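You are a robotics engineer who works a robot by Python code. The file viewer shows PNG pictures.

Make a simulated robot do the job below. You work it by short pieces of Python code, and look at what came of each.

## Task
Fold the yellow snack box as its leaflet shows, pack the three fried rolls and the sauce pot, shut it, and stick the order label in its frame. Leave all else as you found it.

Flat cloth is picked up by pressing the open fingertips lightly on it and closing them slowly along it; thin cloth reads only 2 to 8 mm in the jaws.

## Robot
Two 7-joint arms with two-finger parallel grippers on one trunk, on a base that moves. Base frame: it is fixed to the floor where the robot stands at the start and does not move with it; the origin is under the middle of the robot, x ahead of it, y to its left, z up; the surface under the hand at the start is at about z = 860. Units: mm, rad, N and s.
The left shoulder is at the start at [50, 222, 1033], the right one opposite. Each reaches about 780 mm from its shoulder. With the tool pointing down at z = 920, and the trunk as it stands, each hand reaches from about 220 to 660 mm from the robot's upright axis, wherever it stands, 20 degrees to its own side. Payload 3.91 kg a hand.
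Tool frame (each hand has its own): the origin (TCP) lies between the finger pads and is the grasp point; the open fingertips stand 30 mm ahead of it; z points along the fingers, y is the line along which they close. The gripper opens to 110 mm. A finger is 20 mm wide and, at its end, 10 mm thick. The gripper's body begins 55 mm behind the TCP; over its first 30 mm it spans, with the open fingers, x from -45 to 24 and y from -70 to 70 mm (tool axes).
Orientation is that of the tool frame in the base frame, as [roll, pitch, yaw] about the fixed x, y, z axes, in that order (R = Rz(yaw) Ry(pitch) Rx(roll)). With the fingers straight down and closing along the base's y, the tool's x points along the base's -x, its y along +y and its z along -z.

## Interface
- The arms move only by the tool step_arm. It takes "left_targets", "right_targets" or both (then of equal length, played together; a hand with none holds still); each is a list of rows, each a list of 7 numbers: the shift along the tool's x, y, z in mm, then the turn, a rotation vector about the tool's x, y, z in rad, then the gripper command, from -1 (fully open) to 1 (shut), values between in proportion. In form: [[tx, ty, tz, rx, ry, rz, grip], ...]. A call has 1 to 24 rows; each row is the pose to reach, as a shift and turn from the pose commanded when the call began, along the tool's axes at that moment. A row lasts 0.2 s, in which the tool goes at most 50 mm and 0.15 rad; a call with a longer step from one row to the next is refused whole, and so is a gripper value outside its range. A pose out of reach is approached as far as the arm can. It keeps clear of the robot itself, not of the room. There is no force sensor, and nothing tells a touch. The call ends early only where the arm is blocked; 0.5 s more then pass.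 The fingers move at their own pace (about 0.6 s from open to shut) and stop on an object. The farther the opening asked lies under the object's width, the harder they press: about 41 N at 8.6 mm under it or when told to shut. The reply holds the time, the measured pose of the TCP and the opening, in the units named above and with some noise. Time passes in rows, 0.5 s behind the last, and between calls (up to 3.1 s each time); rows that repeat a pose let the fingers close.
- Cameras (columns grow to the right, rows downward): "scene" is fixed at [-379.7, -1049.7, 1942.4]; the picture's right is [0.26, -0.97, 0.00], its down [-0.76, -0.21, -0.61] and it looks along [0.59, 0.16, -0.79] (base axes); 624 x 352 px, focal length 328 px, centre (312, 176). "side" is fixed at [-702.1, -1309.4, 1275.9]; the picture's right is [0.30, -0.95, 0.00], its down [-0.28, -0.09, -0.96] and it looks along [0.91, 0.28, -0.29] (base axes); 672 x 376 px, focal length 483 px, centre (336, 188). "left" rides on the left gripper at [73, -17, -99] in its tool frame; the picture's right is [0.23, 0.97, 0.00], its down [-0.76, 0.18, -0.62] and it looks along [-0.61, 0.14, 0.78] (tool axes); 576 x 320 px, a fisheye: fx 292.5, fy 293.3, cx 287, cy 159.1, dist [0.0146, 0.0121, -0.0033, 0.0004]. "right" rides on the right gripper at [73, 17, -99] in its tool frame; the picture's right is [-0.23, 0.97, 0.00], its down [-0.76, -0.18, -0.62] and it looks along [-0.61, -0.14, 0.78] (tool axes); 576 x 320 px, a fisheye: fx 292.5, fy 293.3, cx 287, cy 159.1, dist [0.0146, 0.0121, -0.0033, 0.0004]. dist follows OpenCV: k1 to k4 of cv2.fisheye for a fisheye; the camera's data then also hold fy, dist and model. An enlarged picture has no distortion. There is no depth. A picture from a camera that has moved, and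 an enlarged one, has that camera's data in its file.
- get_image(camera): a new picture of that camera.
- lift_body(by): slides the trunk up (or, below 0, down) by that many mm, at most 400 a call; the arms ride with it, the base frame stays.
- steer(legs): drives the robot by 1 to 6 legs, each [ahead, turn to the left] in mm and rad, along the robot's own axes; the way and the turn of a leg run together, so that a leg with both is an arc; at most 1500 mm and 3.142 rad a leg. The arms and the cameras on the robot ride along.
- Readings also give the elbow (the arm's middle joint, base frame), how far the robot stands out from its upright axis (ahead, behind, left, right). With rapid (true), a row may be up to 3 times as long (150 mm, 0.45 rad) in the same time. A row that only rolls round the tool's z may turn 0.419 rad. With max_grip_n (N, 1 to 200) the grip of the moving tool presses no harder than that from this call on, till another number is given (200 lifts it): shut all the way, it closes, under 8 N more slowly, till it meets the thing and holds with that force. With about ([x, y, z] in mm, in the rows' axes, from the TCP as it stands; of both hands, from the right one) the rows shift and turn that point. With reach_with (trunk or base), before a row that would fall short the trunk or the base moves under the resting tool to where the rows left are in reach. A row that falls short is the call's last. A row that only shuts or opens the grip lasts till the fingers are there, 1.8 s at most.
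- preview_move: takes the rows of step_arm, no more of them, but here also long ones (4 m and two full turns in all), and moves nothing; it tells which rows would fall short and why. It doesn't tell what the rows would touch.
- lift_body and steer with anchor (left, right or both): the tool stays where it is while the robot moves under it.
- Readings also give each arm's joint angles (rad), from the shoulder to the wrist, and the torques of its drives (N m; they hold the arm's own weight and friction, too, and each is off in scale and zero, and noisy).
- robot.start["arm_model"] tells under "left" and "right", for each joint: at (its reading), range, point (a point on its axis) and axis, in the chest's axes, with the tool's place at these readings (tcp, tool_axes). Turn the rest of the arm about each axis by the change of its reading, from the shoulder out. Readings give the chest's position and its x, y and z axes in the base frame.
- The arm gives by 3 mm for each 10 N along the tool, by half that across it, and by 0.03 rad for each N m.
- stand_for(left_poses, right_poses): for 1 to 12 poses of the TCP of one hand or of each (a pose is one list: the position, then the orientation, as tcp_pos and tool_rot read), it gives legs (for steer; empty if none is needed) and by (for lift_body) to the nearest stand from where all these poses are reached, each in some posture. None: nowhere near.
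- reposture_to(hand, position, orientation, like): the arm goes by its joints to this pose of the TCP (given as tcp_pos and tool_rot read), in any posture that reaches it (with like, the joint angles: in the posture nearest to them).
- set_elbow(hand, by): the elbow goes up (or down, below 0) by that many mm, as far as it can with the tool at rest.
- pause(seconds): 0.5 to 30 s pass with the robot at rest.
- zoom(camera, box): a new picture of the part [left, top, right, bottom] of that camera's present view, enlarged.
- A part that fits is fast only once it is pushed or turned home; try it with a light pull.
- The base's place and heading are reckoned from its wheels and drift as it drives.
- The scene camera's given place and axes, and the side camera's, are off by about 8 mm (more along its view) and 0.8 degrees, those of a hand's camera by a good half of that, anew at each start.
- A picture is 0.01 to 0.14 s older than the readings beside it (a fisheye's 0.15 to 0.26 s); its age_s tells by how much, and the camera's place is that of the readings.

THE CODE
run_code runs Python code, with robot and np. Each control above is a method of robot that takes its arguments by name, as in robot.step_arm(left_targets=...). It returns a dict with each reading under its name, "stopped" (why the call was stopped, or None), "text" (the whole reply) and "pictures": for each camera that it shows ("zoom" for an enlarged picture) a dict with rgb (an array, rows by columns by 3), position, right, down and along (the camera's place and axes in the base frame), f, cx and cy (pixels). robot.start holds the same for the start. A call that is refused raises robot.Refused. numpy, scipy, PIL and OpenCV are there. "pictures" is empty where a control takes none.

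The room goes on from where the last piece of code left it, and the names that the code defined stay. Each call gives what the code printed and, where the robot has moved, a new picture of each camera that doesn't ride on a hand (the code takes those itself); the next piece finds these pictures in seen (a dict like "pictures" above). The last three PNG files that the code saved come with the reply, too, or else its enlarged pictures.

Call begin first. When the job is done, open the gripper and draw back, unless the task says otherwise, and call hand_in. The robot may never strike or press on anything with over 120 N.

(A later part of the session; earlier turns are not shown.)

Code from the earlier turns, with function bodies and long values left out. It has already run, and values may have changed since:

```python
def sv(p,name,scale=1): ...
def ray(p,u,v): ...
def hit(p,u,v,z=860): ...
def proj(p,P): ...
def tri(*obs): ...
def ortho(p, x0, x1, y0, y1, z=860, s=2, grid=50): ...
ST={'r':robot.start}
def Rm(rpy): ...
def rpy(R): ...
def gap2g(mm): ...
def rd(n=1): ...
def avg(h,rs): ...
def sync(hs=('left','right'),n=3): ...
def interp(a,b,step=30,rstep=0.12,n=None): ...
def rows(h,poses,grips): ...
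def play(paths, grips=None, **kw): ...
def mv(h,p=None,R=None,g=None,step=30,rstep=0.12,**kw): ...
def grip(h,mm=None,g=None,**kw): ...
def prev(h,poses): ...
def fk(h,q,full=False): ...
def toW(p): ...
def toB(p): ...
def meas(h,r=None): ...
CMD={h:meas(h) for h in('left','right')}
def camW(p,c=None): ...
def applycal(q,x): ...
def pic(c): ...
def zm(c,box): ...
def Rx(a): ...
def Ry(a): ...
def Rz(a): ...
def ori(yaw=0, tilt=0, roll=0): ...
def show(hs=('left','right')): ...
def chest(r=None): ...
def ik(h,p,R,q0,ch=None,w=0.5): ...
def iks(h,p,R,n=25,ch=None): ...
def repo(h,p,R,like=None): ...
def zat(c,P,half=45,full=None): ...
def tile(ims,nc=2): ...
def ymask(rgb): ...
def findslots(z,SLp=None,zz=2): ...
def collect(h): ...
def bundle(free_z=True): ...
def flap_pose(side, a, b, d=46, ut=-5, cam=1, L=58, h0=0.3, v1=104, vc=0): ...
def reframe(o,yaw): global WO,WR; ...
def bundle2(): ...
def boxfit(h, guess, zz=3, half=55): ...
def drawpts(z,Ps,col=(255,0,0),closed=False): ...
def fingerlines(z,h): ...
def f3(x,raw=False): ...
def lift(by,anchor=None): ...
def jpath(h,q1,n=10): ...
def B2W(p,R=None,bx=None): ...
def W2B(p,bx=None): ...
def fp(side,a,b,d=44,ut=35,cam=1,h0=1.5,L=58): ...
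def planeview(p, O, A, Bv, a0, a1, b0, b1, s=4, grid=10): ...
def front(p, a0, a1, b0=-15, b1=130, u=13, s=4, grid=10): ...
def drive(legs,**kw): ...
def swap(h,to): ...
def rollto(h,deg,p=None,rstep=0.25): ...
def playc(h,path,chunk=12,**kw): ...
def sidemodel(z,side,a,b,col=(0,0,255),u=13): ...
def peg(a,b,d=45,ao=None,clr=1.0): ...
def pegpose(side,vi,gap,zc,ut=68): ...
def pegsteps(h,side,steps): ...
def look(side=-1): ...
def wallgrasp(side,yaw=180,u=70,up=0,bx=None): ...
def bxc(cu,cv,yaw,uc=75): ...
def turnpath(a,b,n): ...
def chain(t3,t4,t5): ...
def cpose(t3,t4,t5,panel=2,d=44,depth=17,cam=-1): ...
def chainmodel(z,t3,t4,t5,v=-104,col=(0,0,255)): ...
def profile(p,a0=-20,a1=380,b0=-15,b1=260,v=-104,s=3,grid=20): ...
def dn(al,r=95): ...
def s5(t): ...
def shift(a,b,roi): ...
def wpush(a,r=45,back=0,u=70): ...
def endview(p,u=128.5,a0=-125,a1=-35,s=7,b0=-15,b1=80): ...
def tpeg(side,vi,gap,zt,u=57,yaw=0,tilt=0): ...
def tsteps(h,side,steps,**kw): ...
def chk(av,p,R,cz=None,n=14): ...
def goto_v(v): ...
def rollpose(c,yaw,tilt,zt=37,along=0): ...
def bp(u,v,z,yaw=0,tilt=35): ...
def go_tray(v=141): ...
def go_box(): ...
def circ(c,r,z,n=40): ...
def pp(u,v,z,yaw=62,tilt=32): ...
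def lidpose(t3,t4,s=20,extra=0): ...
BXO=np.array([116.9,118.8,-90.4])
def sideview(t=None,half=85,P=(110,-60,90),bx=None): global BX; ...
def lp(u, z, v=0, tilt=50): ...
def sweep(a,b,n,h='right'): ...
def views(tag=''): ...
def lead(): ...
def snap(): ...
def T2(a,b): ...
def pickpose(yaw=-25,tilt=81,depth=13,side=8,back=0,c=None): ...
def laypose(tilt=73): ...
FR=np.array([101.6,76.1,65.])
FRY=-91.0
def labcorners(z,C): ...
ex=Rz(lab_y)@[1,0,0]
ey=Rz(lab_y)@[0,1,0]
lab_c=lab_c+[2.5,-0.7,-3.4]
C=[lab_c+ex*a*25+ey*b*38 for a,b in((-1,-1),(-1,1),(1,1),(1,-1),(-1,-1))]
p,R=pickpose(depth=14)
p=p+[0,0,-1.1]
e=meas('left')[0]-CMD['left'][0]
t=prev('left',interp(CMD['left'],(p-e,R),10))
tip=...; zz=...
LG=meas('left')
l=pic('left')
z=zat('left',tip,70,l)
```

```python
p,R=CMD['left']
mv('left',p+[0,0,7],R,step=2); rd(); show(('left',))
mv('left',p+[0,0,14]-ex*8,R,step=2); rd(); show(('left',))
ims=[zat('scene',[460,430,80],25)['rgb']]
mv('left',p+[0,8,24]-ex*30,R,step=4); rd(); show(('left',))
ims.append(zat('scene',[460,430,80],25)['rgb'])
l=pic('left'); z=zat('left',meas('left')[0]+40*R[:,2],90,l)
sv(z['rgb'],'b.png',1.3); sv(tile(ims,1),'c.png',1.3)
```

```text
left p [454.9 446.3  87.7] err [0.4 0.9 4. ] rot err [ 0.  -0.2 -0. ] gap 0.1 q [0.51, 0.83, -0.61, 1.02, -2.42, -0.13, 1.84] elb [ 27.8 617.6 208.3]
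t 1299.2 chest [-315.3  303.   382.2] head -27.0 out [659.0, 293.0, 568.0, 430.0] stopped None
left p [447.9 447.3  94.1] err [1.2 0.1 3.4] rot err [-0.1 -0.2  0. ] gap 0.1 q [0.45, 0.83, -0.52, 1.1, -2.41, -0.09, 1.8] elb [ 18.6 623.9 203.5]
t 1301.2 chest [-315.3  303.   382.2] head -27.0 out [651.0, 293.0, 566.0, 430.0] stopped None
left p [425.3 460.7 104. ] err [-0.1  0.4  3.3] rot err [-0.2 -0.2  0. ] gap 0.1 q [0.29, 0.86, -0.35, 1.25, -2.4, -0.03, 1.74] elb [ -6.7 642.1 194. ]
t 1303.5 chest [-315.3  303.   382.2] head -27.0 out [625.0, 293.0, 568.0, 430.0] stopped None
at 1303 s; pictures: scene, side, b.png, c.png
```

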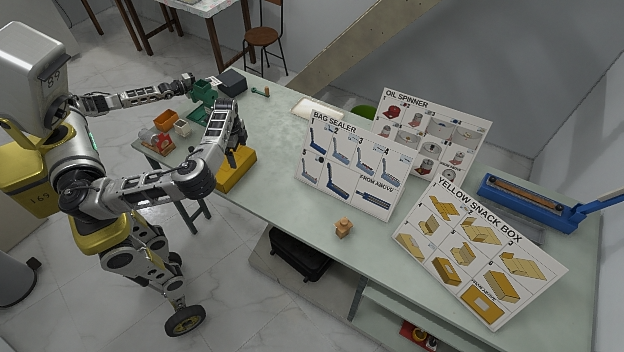

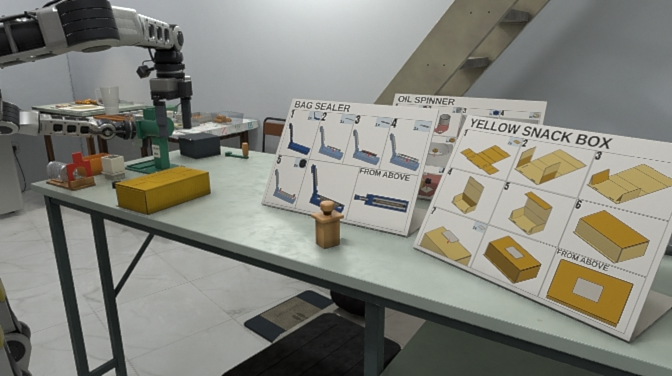

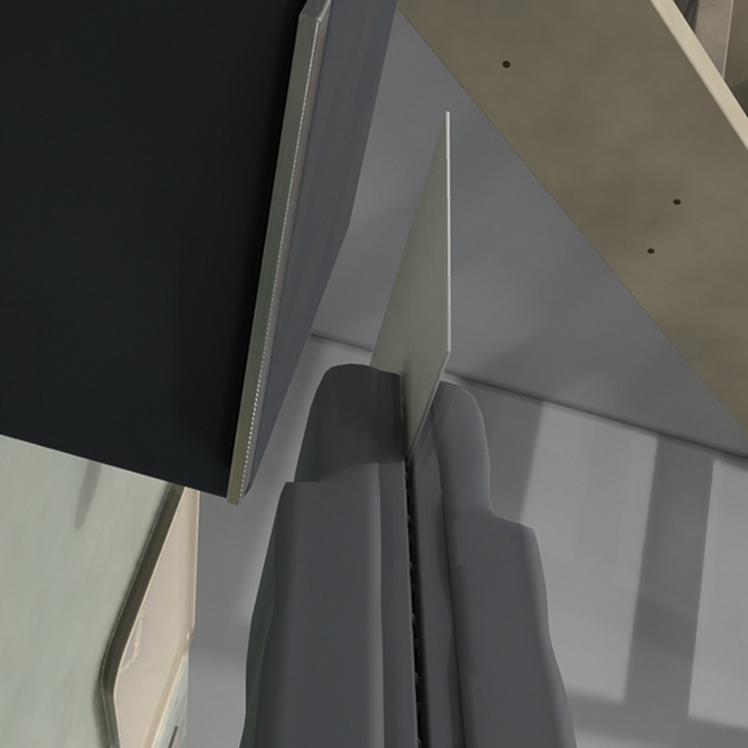

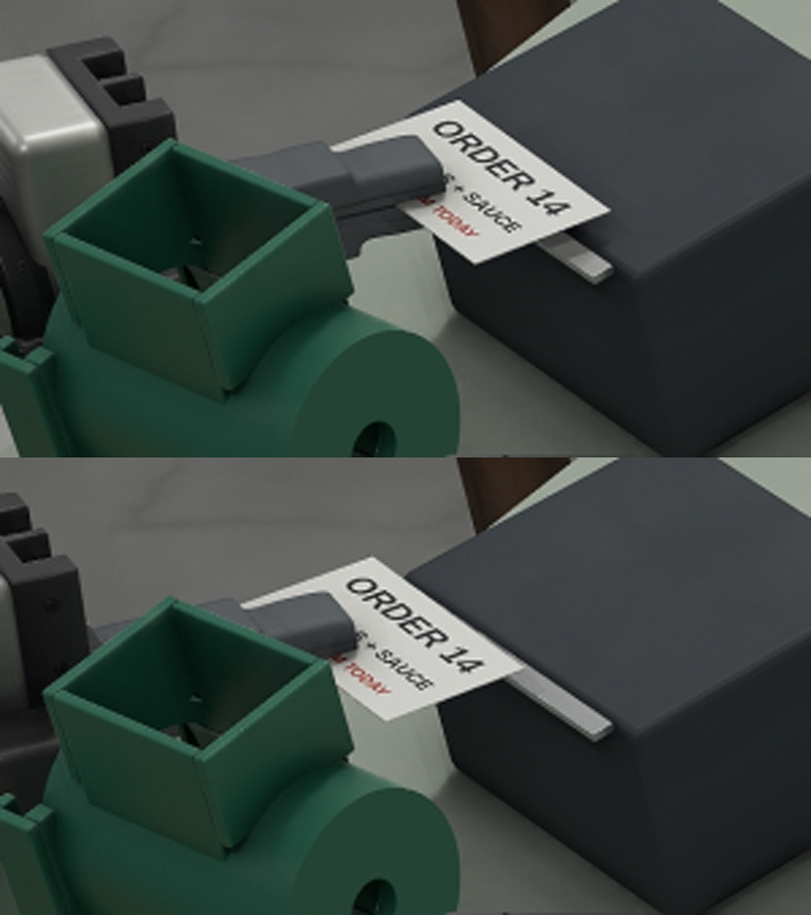

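```python
pm,Rm_=LG
c_t=Rm_.T@(lab_c-pm); c_t[1]=0; ex_t=Rm_.T@ex; ex_t[1]=0; ex_t/=np.linalg.norm(ex_t); n_t=np.array([0,1.,0]); ey_t=np.cross(n_t,ex_t)
LT=(c_t,np.stack([ex_t,ey_t,n_t],1)); print(c_t,ex_t,ey_t)
def layp(pitch=17,dz=0,du=0,dv=0,dyaw=0):
    # tool pose with label's far edge on its target line, dz above the lid
    Rl=Rz(FRY+dyaw)@Ry(pitch); far=FR+Rz(FRY)@np.array([25.,0,0])+[du,dv,dz]
    c=far-Rl[:,0]*25; R=Rl@LT[1].T; return c-R@LT[0],R
print(layp()[0],layp()[1])
W1=(np.array([420,520,150.]),ori(-25,72,90)); W2=(np.array([400,530,300.]),ori(-28,55,90)); W3=(np.array([250,370,310.]),ori(-50,52,90)); W4=(np.array([125,190,220.]),ori(-90,58,90)); W5=layp(20,35)
t=prev('left',[W1,W2,W3,W4,W5,layp(17,0)]); print(t[:400])
```

```text
[-7.   0.  40.6] [0.2 0.  1. ] [ 1.   0.  -0.2]
[117.4 111.4  83.5] [[ 1.  -0.  -0.2]
 [-0.2 -0.3 -0.9]
 [-0.1  1.  -0.3]]
every row is in reach
at 1303 s; pictures: scene, side
```

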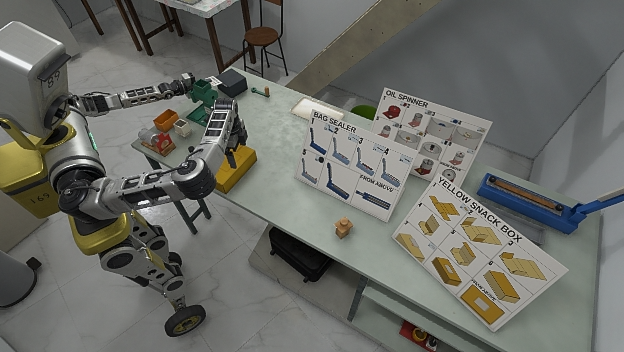

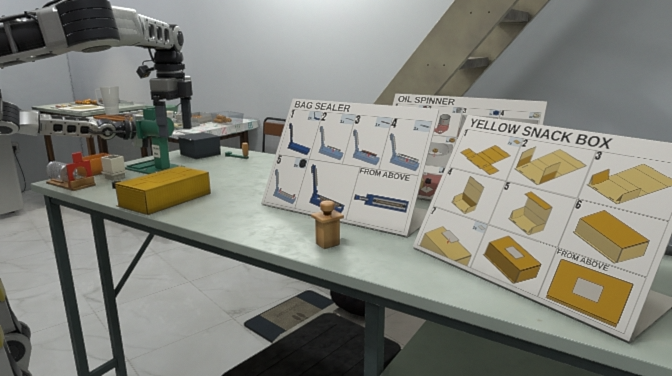

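```python
mv('left',*W1,step=15,rstep=0.06); mv('left',*W2,step=25,rstep=0.08); show(('left',))
mv('left',*W3,step=25,rstep=0.08); show(('left',))
mv('left',np.array([150,230,290.]),ori(-80,55,90),step=25,rstep=0.08); mv('left',*W4,step=25,rstep=0.08); show(('left',))
mv('left',*W5,step=15,rstep=0.06); rd(); show()
sv(sideview(None,P=(50,-30,90),half=95,bx=BXO+[0,38,0]),'a.png',1.4)
sv(pic('right')['rgb'],'b.png',1.5); sv(pic('left')['rgb'],'c.png',1.5)
```

```text
left p [400.  531.6 302.7] err [-0.   1.6  2.7] rot err [ 0.1  0.1 -0.1] gap 0.1 q [0.8, 1.41, -0.58, 1.51, -1.69, 0.83, 1.57] elb [  5.2 716.6 352.3]
t 1306.9 chest [-315.2  303.   381.6] head -27.0 out [571.0, 293.0, 625.0, 430.0] stopped None
left p [249.1 370.3 313.9] err [-0.9  0.3  3.9] rot err [ 0.1 -0.3 -0.1] gap 0.1 q [0.79, 1.43, -0.56, 2.09, -1.74, 0.94, 1.81] elb [  1.1 722.4 358. ]
t 1309.2 chest [-315.3  303.   381.7] head -27.0 out [545.0, 293.0, 581.0, 430.0] stopped None
left p [124.5 189.1 221.1] err [-0.5 -0.9  1.1] rot err [-0.4 -0.2  0.1] gap 0.1 q [0.73, 0.92, -0.78, 2.09, -1.75, 0.85, 1.33] elb [ 55.2 622.7 248. ]
t 1312.2 chest [-315.6  301.8  382.8] head -27.0 out [545.0, 293.0, 522.0, 430.0] stopped None
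left p [116.7 111.5 123.6] err [-0.8  1.1  1.9] rot err [-0.1 -0.  -0.2] gap 0.1 q [0.59, 0.57, -0.82, 1.62, -1.39, 0.77, 0.6] elb [ 34.2 542.8 176.6]
right p [ 61.7 -39.4 230.9] err [1.7 0.6 0.9] rot err [-0.1  0.  -0.1] gap 99.7 q [1.82, 0.55, -1.8, 1.54, -1.36, 1.48, -1.43] elb [-200.8 -159.3  441.2]
t 1314.8 chest [-315.6  301.9  382.8] head -27.0 out [545.0, 293.0, 444.0, 430.0] stopped None
at 1315 s; pictures: scene, side, a.png, b.png, c.png
```

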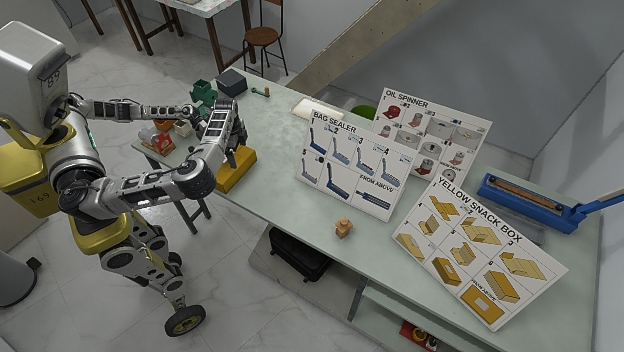

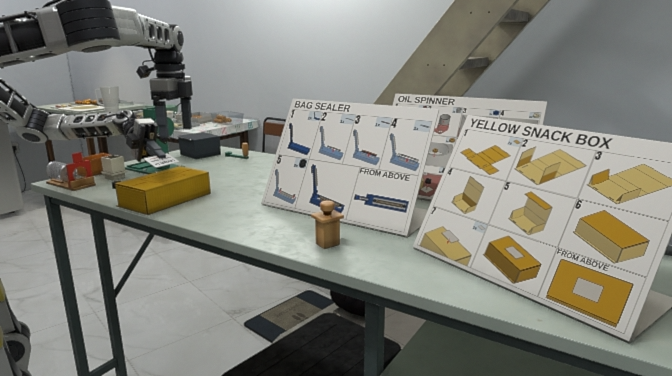

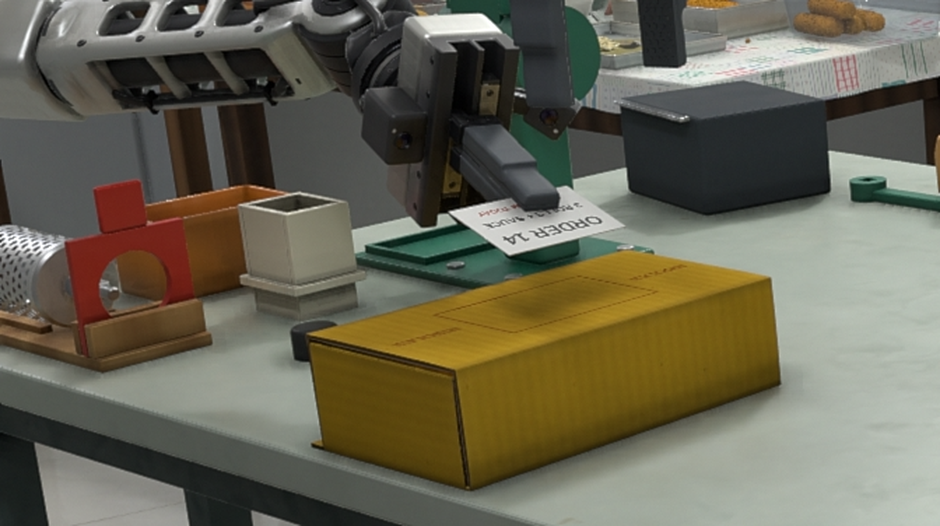

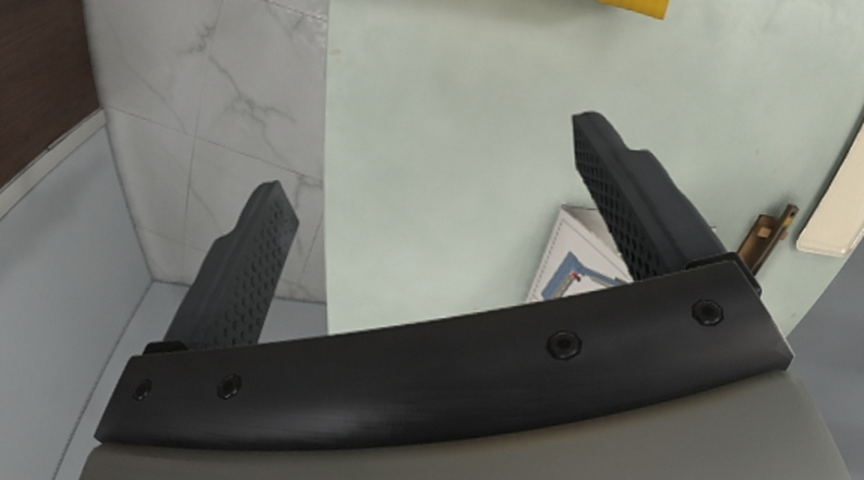

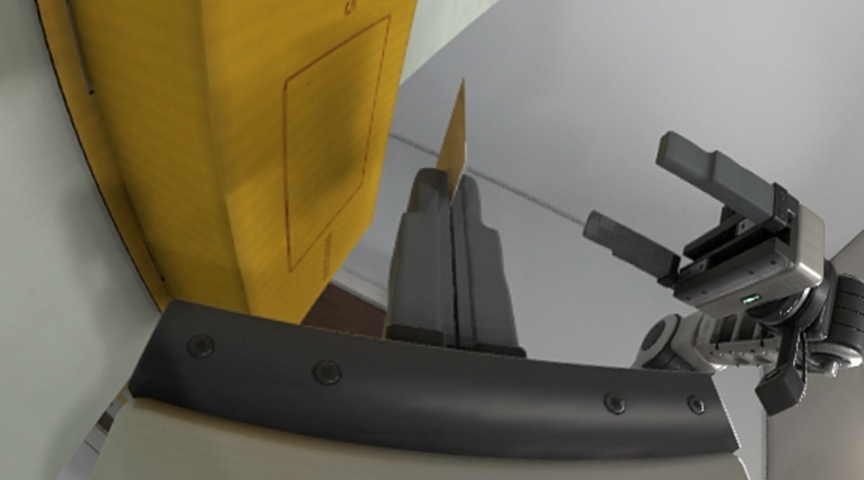

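```python
r=robot.set_elbow(hand='left',by=90); ST['r']=r
mv('left',*layp(18,8),step=8); rd(); show(('left',))
def rp(a,z,tilt=-24,du=0):
    # right fingertips' lowest (far-side) edge a mm inside the label's far edge, at height z
    R=ori(FRY,tilt); e=FR+Rz(FRY)@np.array([25.-a,du,0]); e[2]=z
    return e-R@np.array([-10,0,30.]),R
t=prev('right',[rp(-10,160),rp(6,120),rp(6,65)]); print(t[:300])
if 'short' not in t:
    mv('right',*rp(-10,165),step=25); mv('right',*rp(6,125),step=15); rd(2); show()
    r_=pic('right'); z=zat('right',FR+[0,0,10],75,r_); ZR=z
    pm,Rm_=meas('left'); Cs=[pm+Rm_@(LT[0]+LT[1]@np.array([a*25,b*38,0])) for a,b in((-1,-1),(-1,1),(1,1),(1,-1),(-1,-1))]
    zz=dict(z); zz['rgb']=z['rgb'].copy(); drawpts(zz,Cs); drawpts(zz,[FR+Rz(FRY)@np.array([a*32.9,b*47.7,0]) for a,b in((-1,-1),(-1,1),(1,1),(1,-1),(-1,-1))],(0,0,255))
    sv(r_['rgb'],'a.png',1.5); sv(np.hstack([z['rgb'],zz['rgb']]),'b.png',1.3)
```

```text
left p [117.6 111.5  95.5] err [0.1 0.5 2.9] rot err [ 0.2 -0.2 -0.1] gap 0.1 q [0.9, 0.69, -1.38, 1.55, -0.69, 0.46, 0.11] elb [ 74.5 552.1 235.2]
t 1317.8 chest [-315.6  301.9  382.8] head -27.0 out [545.0, 293.0, 465.0, 430.0] stopped None
every row is in reach
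left p [117.7 111.5  95.6] err [0.2 0.5 3. ] rot err [ 0.2 -0.2 -0.1] gap 0.1 q [0.9, 0.69, -1.38, 1.55, -0.69, 0.46, 0.12] elb [ 74.5 552.1 235.2]
right p [103.6  53.4 159. ] err [ 2.4 -0.7  2.5] rot err [ 0.1 -0.2 -0.1] gap 99.7 q [1.55, 0.41, -1.71, 1.34, -1.17, 1.24, -1.18] elb [-161.8 -132.7  373.2]
t 1321.1 chest [-315.6  301.9  382.8] head -27.0 out [571.0, 293.0, 465.0, 390.0] stopped None
at 1321 s; pictures: scene, side, a.png, b.png
```

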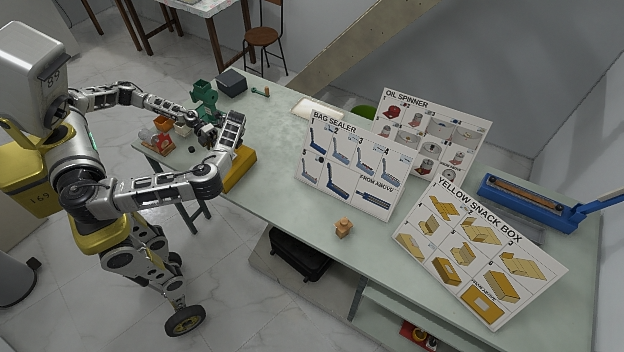

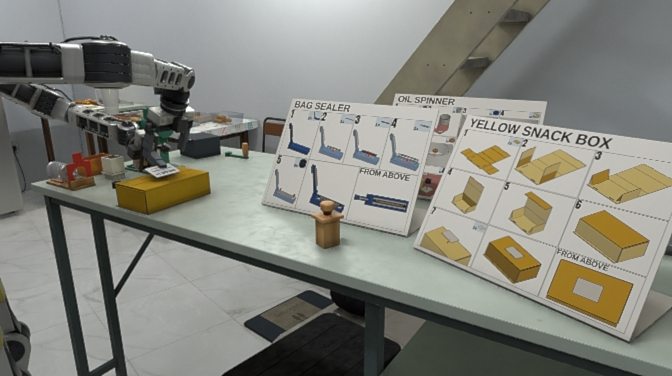

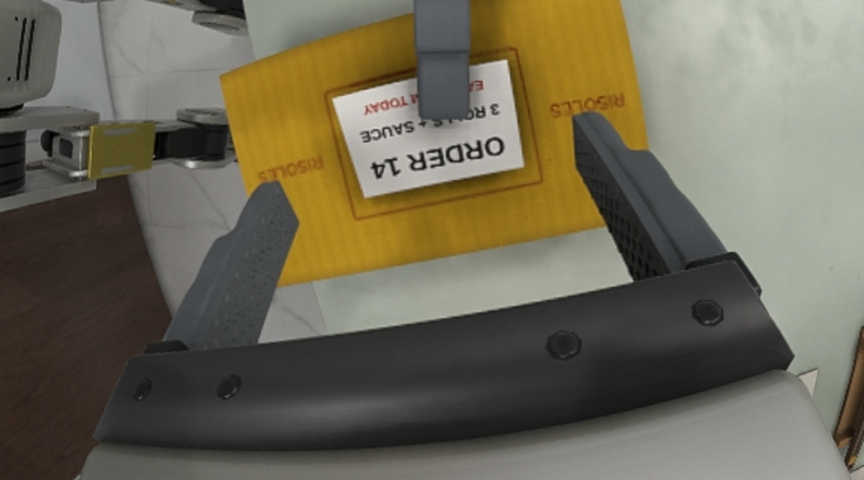

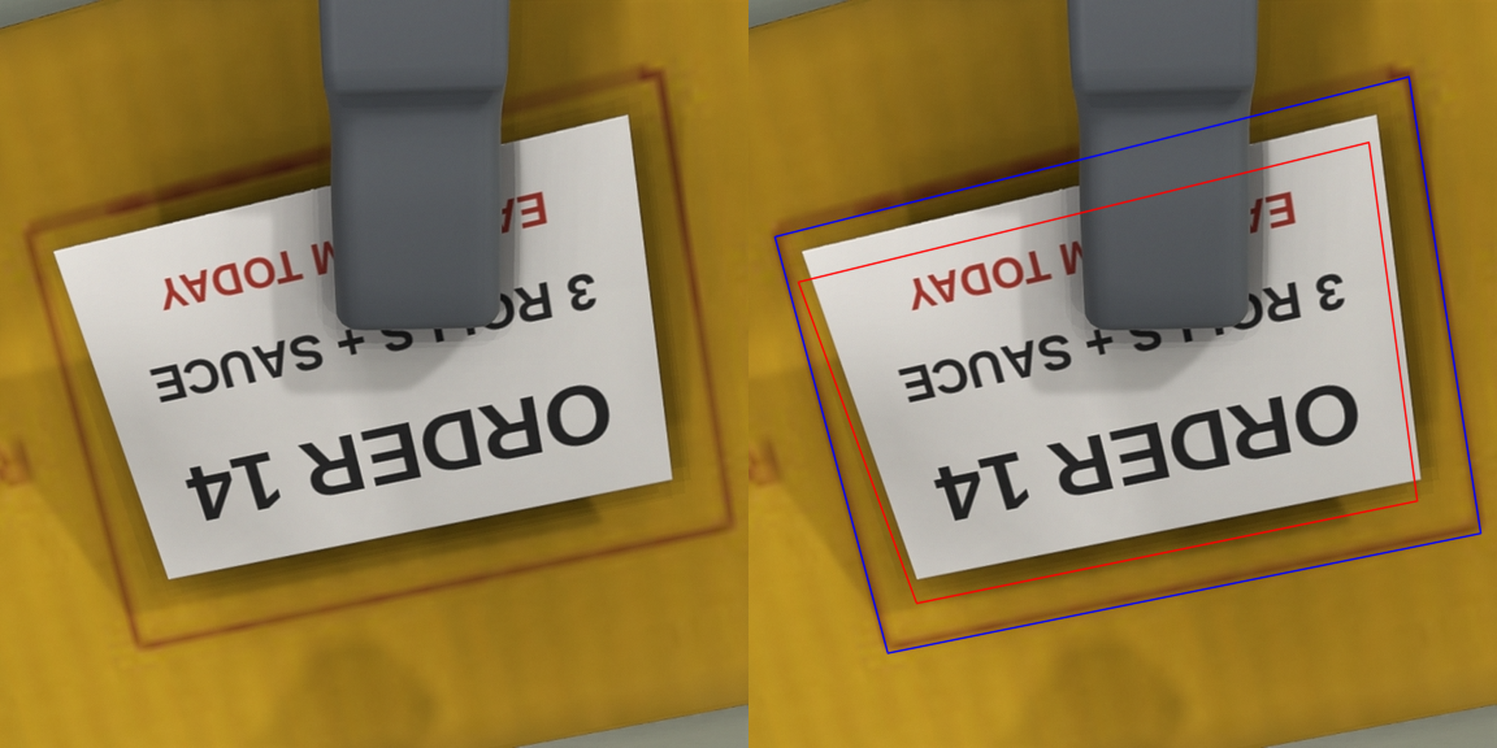

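```python
pm,Rm_=meas('left'); n=Rm_[:,1]
def onplane(px):
    o,d=ray(ZR,px[0]/1.3-.5,px[1]/1.3-.5); return o+d*((pm-o)@n)/(d@n)
Q=np.array([onplane(p) for p in [(54,251),(628,115),(672,480),(168,579)]]); print(Q,[np.linalg.norm(Q[i]-Q[(i+1)%4]).round(1) for i in range(4)])
F=np.array([hit(ZR,x/1.3-.5,y/1.3-.5,65) for x,y in[(28,233),(659,73),(731,525),(139,649)]]); print(F,F.mean(0))
FR=F.mean(0); d=F[1]+F[2]-F[0]-F[3]; FRY=np.degrees(np.arctan2(d[1],d[0]))-90; print(FRY)
c_t=Rm_.T@(Q.mean(0)-pm); ey_t=Rm_.T@(Q[1]+Q[2]-Q[0]-Q[3]); ey_t/=np.linalg.norm(ey_t); ex_t=np.cross(ey_t,n_t)
LT=(c_t,np.stack([ex_t,ey_t,n_t],1)); print(c_t,ex_t.round(3).tolist())
def labstate():
    pm,Rm_=meas('left'); C=[pm+Rm_@(LT[0]+LT[1]@np.array([a*25,b*38,0])) for a,b in((1,-1),(1,1))]
    tips=[pm+Rm_@np.array([x,-10,28.]) for x in(-10,10)]+[pm+Rm_@np.array([x,-16,0.]) for x in(-10,10)]
    print('far corners',C[0]-FR,C[1]-FR,'lower finger z',np.array([t[2]-65 for t in tips]))
for pitch in (20,22,24):
    p,R=layp(pitch,0); print(pitch,[(p+R@np.array([x,y,z]))[2].round(1)-65 for x in(-10,10) for y,z in((-10,28),(-16,0))])
```

```text
[[ 66.3 103.4  92.4]
 [141.6 101.3  92.5]
 [140.2  54.   77. ]
 [ 64.8  56.3  77. ]] [np.float64(75.3), np.float64(49.7), np.float64(75.5), np.float64(49.6)]
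[[ 54.9 110.3  65. ]
 [149.7 108.7  65. ]
 [148.7  43.8  65. ]
 [ 53.5  44.8  65. ]] [101.7  76.9  65. ]
-90.80399910493232
[-6.4 -0.  36.9] [0.196, -0.0, 0.981]
20 [np.float64(2.4000000000000057), np.float64(6.099999999999994), np.float64(1.0), np.float64(4.799999999999997)]
22 [np.float64(3.5999999999999943), np.float64(8.400000000000006), np.float64(2.200000000000003), np.float64(6.900000000000006)]
24 [np.float64(4.900000000000006), np.float64(10.599999999999994), np.float64(3.299999999999997), np.float64(9.0)]
at 1321 s; pictures: none, as the robot has not moved
```

```python
p,R=layp(22,6); mv('left',p,R,step=4,rstep=0.04); rd(); labstate()
e=meas('left')[0]-CMD['left'][0]; print(e)
p,R=layp(22,1.5); mv('left',p-e,R,step=2); rd(); labstate()
grip('right',46); mv('right',*rp(6,90,-30),step=12); rd(2); show()
eR=meas('right')[0]-CMD['right'][0]
r_=pic('right'); z=zat('right',FR+[0,0,5],100,r_)
sv(ortho(z,40,165,30,125,65,6,10),'a.png'); sv(r_['rgb'],'b.png',1.5)
l=pic('left'); sv(zat('left',FR+[0,0,8],90,l)['rgb'],'c.png',1.3)
```

```text
far corners [-38.2 -24.4   8. ] [ 37.8 -25.4   7.9] lower finger z [11.4 10.  16.1 14.6]
[0.1 0.2 1.7]
far corners [-40.  -25.9   2.6] [ 36.  -26.9   2.5] lower finger z [ 6.   4.6 10.7  9.2]
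left p [114.  106.1  89.8] err [-1.5 -1.   2.6] rot err [-0.4 -0.   0.1] gap 0.1 q [0.98, 0.69, -1.49, 1.56, -0.74, 0.4, 0.23] elb [ 86.8 545.4 248.8]
right p [102.2  52.3 124.4] err [0.9 0.7 3.4] rot err [ 0.  -0.1 -0.1] gap 45.6 q [1.45, 0.42, -1.71, 1.28, -1.11, 1.18, -1.3] elb [-165.9 -136.4  345.5]
t 1328.4 chest [-315.6  301.9  382.8] head -27.0 out [579.0, 293.0, 460.0, 394.0] stopped None
at 1328 s; pictures: scene, side, a.png, b.png, c.png
```

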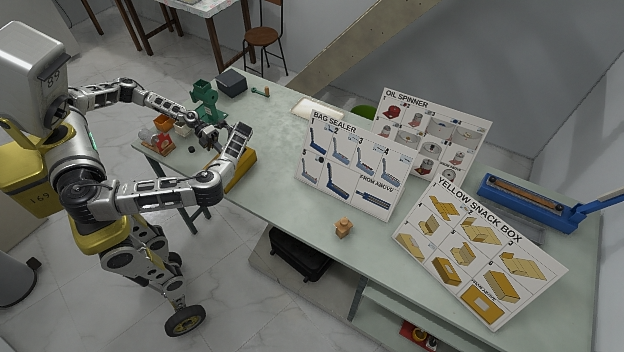

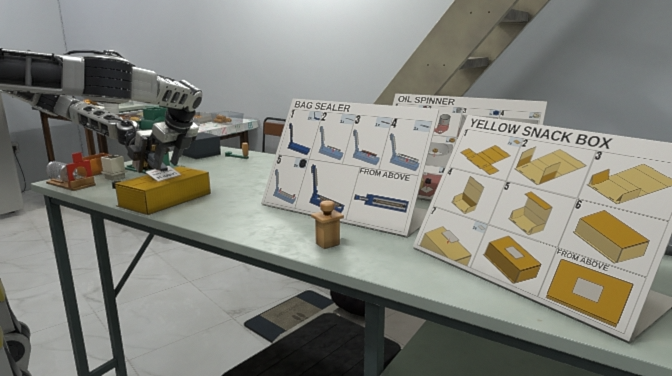

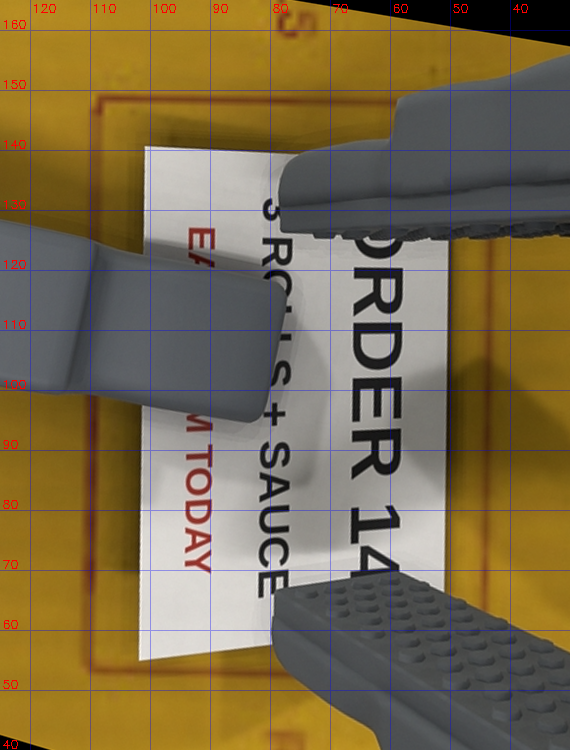

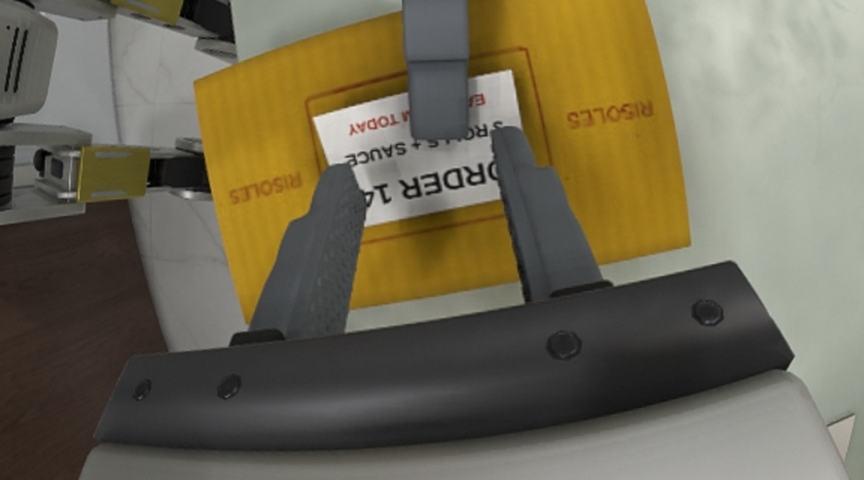

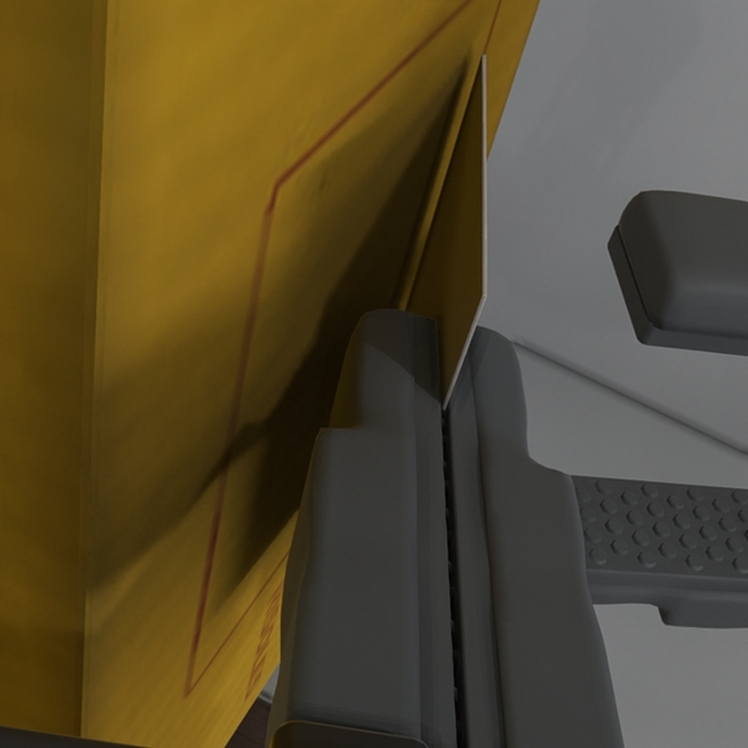

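```python
p,R=CMD['left']
mv('left',p+[1.3,1.0,-1.0],R,step=1); rd(); labstate()
mv('left',p+[1.3,1.0,-3.2],R,step=1); rd(); labstate()
l=pic('left'); a=zat('left',FR+[0,0,8],90,l)['rgb']
def redge():
    pm,Rm_=meas('right'); e=pm+Rm_@np.array([-10,0,30.]); return (e-FR).round(1)
pr,Rr=rp(6,74,-30); mv('right',pr-eR,Rr,step=5); rd(); print(redge())
for z in (69,66.5,64.5):
    pr,Rr=rp(6,z,-30); mv('right',pr-eR,Rr,step=1.5); rd(); print(z,redge())
labstate(); show()
l=pic('left'); b=zat('left',FR+[0,0,8],90,l)['rgb']
sv(np.hstack([a,b]),'c.png',1.3); sv(pic('right')['rgb'],'b.png',1.5)
```

```text
far corners [-37.8 -24.1   1.5] [ 38.2 -25.2   1.4] lower finger z [4.9 3.5 9.6 8.1]
far corners [-37.9 -23.2   2.1] [ 38.1 -24.3   2. ] lower finger z [5.2 3.8 9.6 8.2]
[ -0.4 -19.1   8.4]
69 [ -1.3 -19.7   3.3]
66.5 [ -0.4 -18.9   2.9]
64.5 [ -0.4 -18.9   2.8]
far corners [-37.8 -23.3   1.8] [ 38.2 -24.1   1.9] lower finger z [5.2 3.7 9.6 8.2]
left p [115.9 108.9  88.8] err [-0.9  0.8  4.8] rot err [-0.5 -0.   0.2] gap 0.1 q [0.96, 0.68, -1.47, 1.55, -0.74, 0.41, 0.2] elb [ 85.1 548.3 246.3]
right p [101.2  51.6  98.8] err [0.7 0.7 6.7] rot err [ 0.2 -0.  -0.1] gap 45.5 q [1.4, 0.41, -1.71, 1.24, -1.12, 1.16, -1.34] elb [-166.  -129.2  332.7]
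t 1336.5 chest [-316.3  302.3  382.8] head -27.0 out [579.0, 293.0, 460.0, 390.0] stopped None
at 1337 s; pictures: scene, side, c.png, b.png
```

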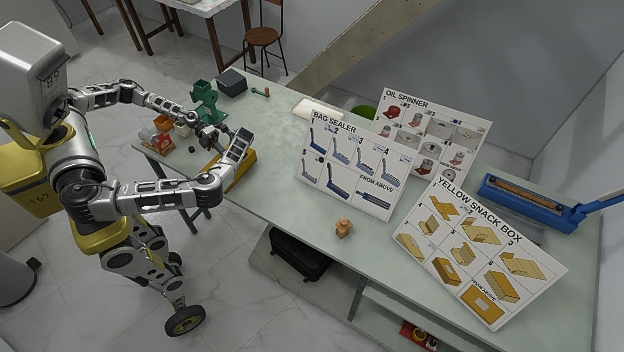

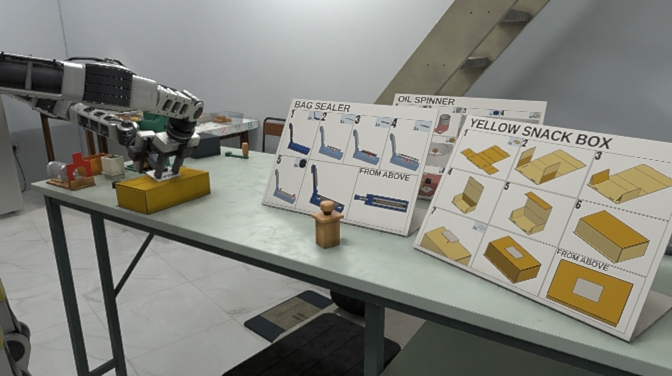

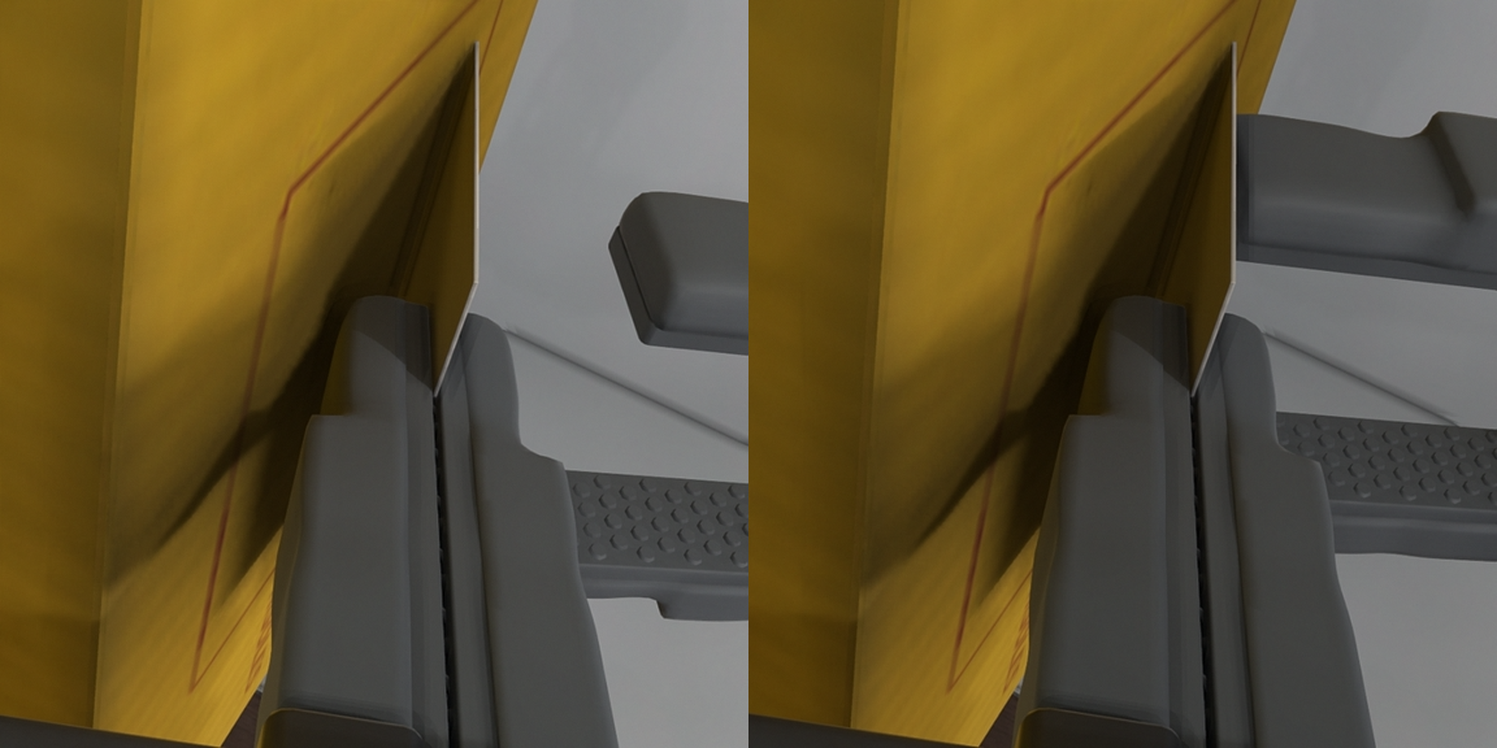

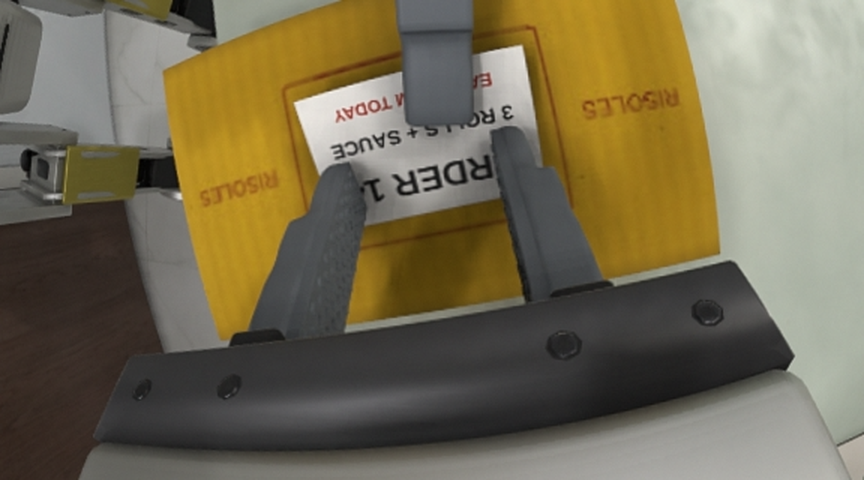

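```python
p,R=CMD['left']
mv('left',p+[0,0,3],R,step=1.5); grip('left',5); rd(2); labstate(); print(redge())
ims=[zat('left',FR+[0,0,8],90)['rgb']]; ims2=[pic('right')['rgb']]
back=-(Rz(FRY)@np.array([1.,0,0]))
mv('left',p+[0,0,4]+back*9,R,step=1.5); rd(); print(redge())
ims.append(zat('left',FR+[0,0,8],90)['rgb']); ims2.append(pic('right')['rgb'])
sv(np.hstack(ims),'c.png',1.3); sv(tile(ims2,1),'b.png',1.5)
```

```text
far corners [-35.8 -23.7   2.8] [ 40.2 -25.    3. ] lower finger z [ 6.5  5.1 11.3  9.8]
[  0.  -19.    2.8]
[  0.1 -21.4   1.4]
at 1342 s; pictures: scene, side, c.png, b.png
```

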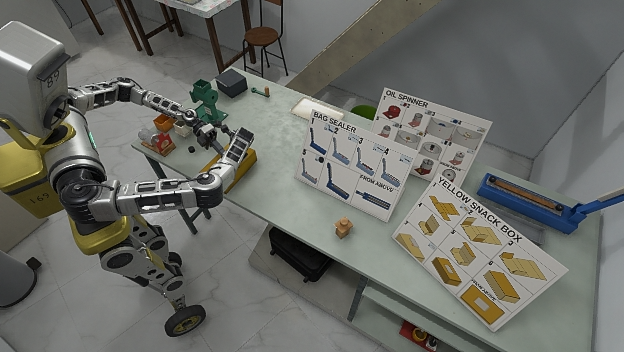

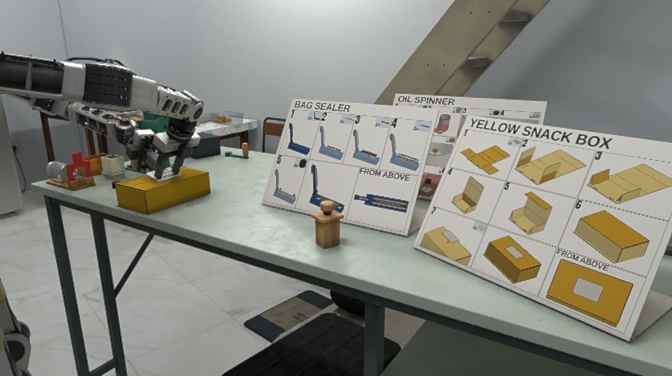

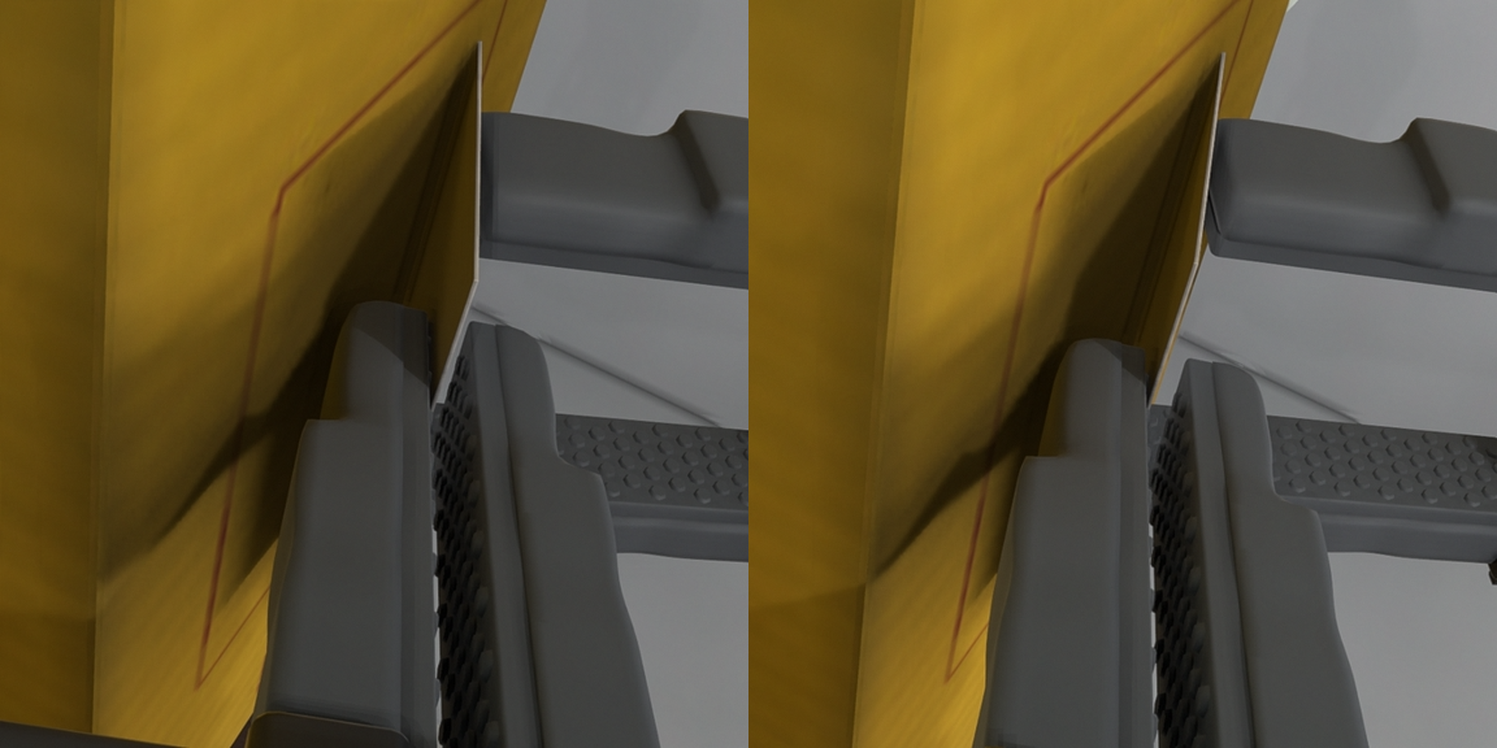

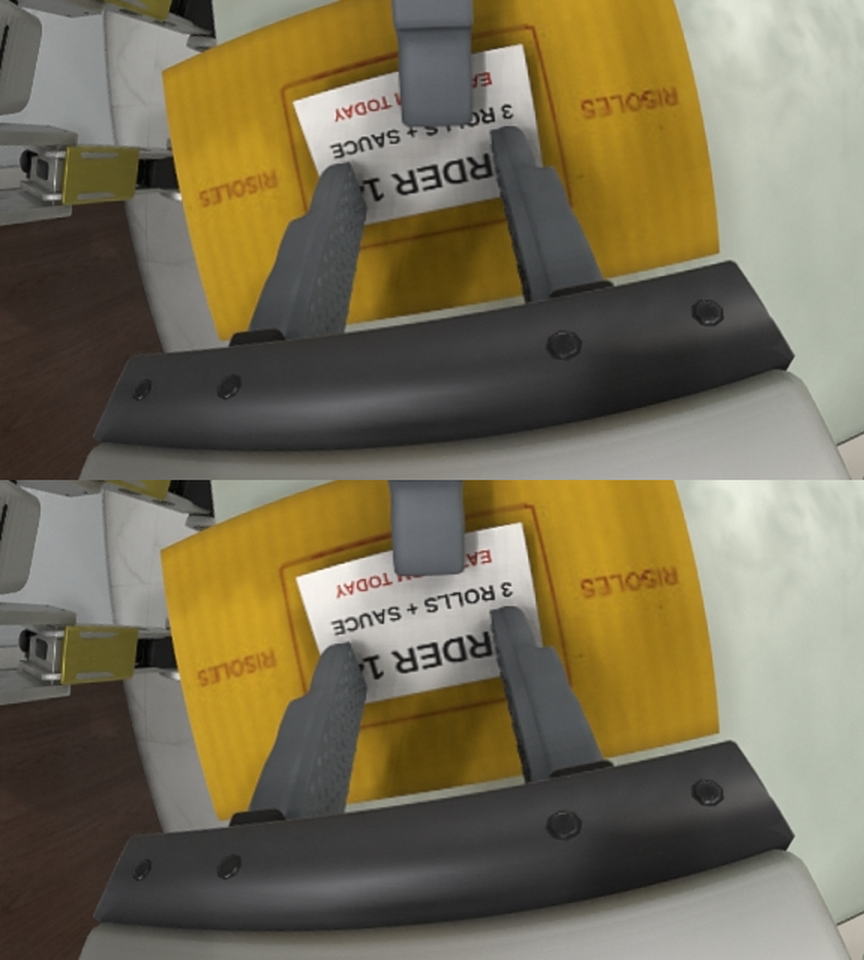

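```python
mv('left',p+[0,0,3]+back*24,R,step=1.5); rd(); print(redge())
ims=[zat('left',FR+[0,0,8],90)['rgb']]
mv('left',p+[0,0,10]+back*45,R,step=8); rd(); print(redge())
ims.append(zat('left',FR+[0,0,3],80)['rgb'])
r_=pic('right'); z=zat('right',FR+[0,0,0],110,r_)
sv(np.hstack(ims),'c.png',1.3); sv(ortho(z,40,165,30,125,65,6,10),'a.png')
```

```text
[  0.4 -21.1   1. ]
[  0.4 -21.1   1. ]
at 1347 s; pictures: scene, side, c.png, a.png
```

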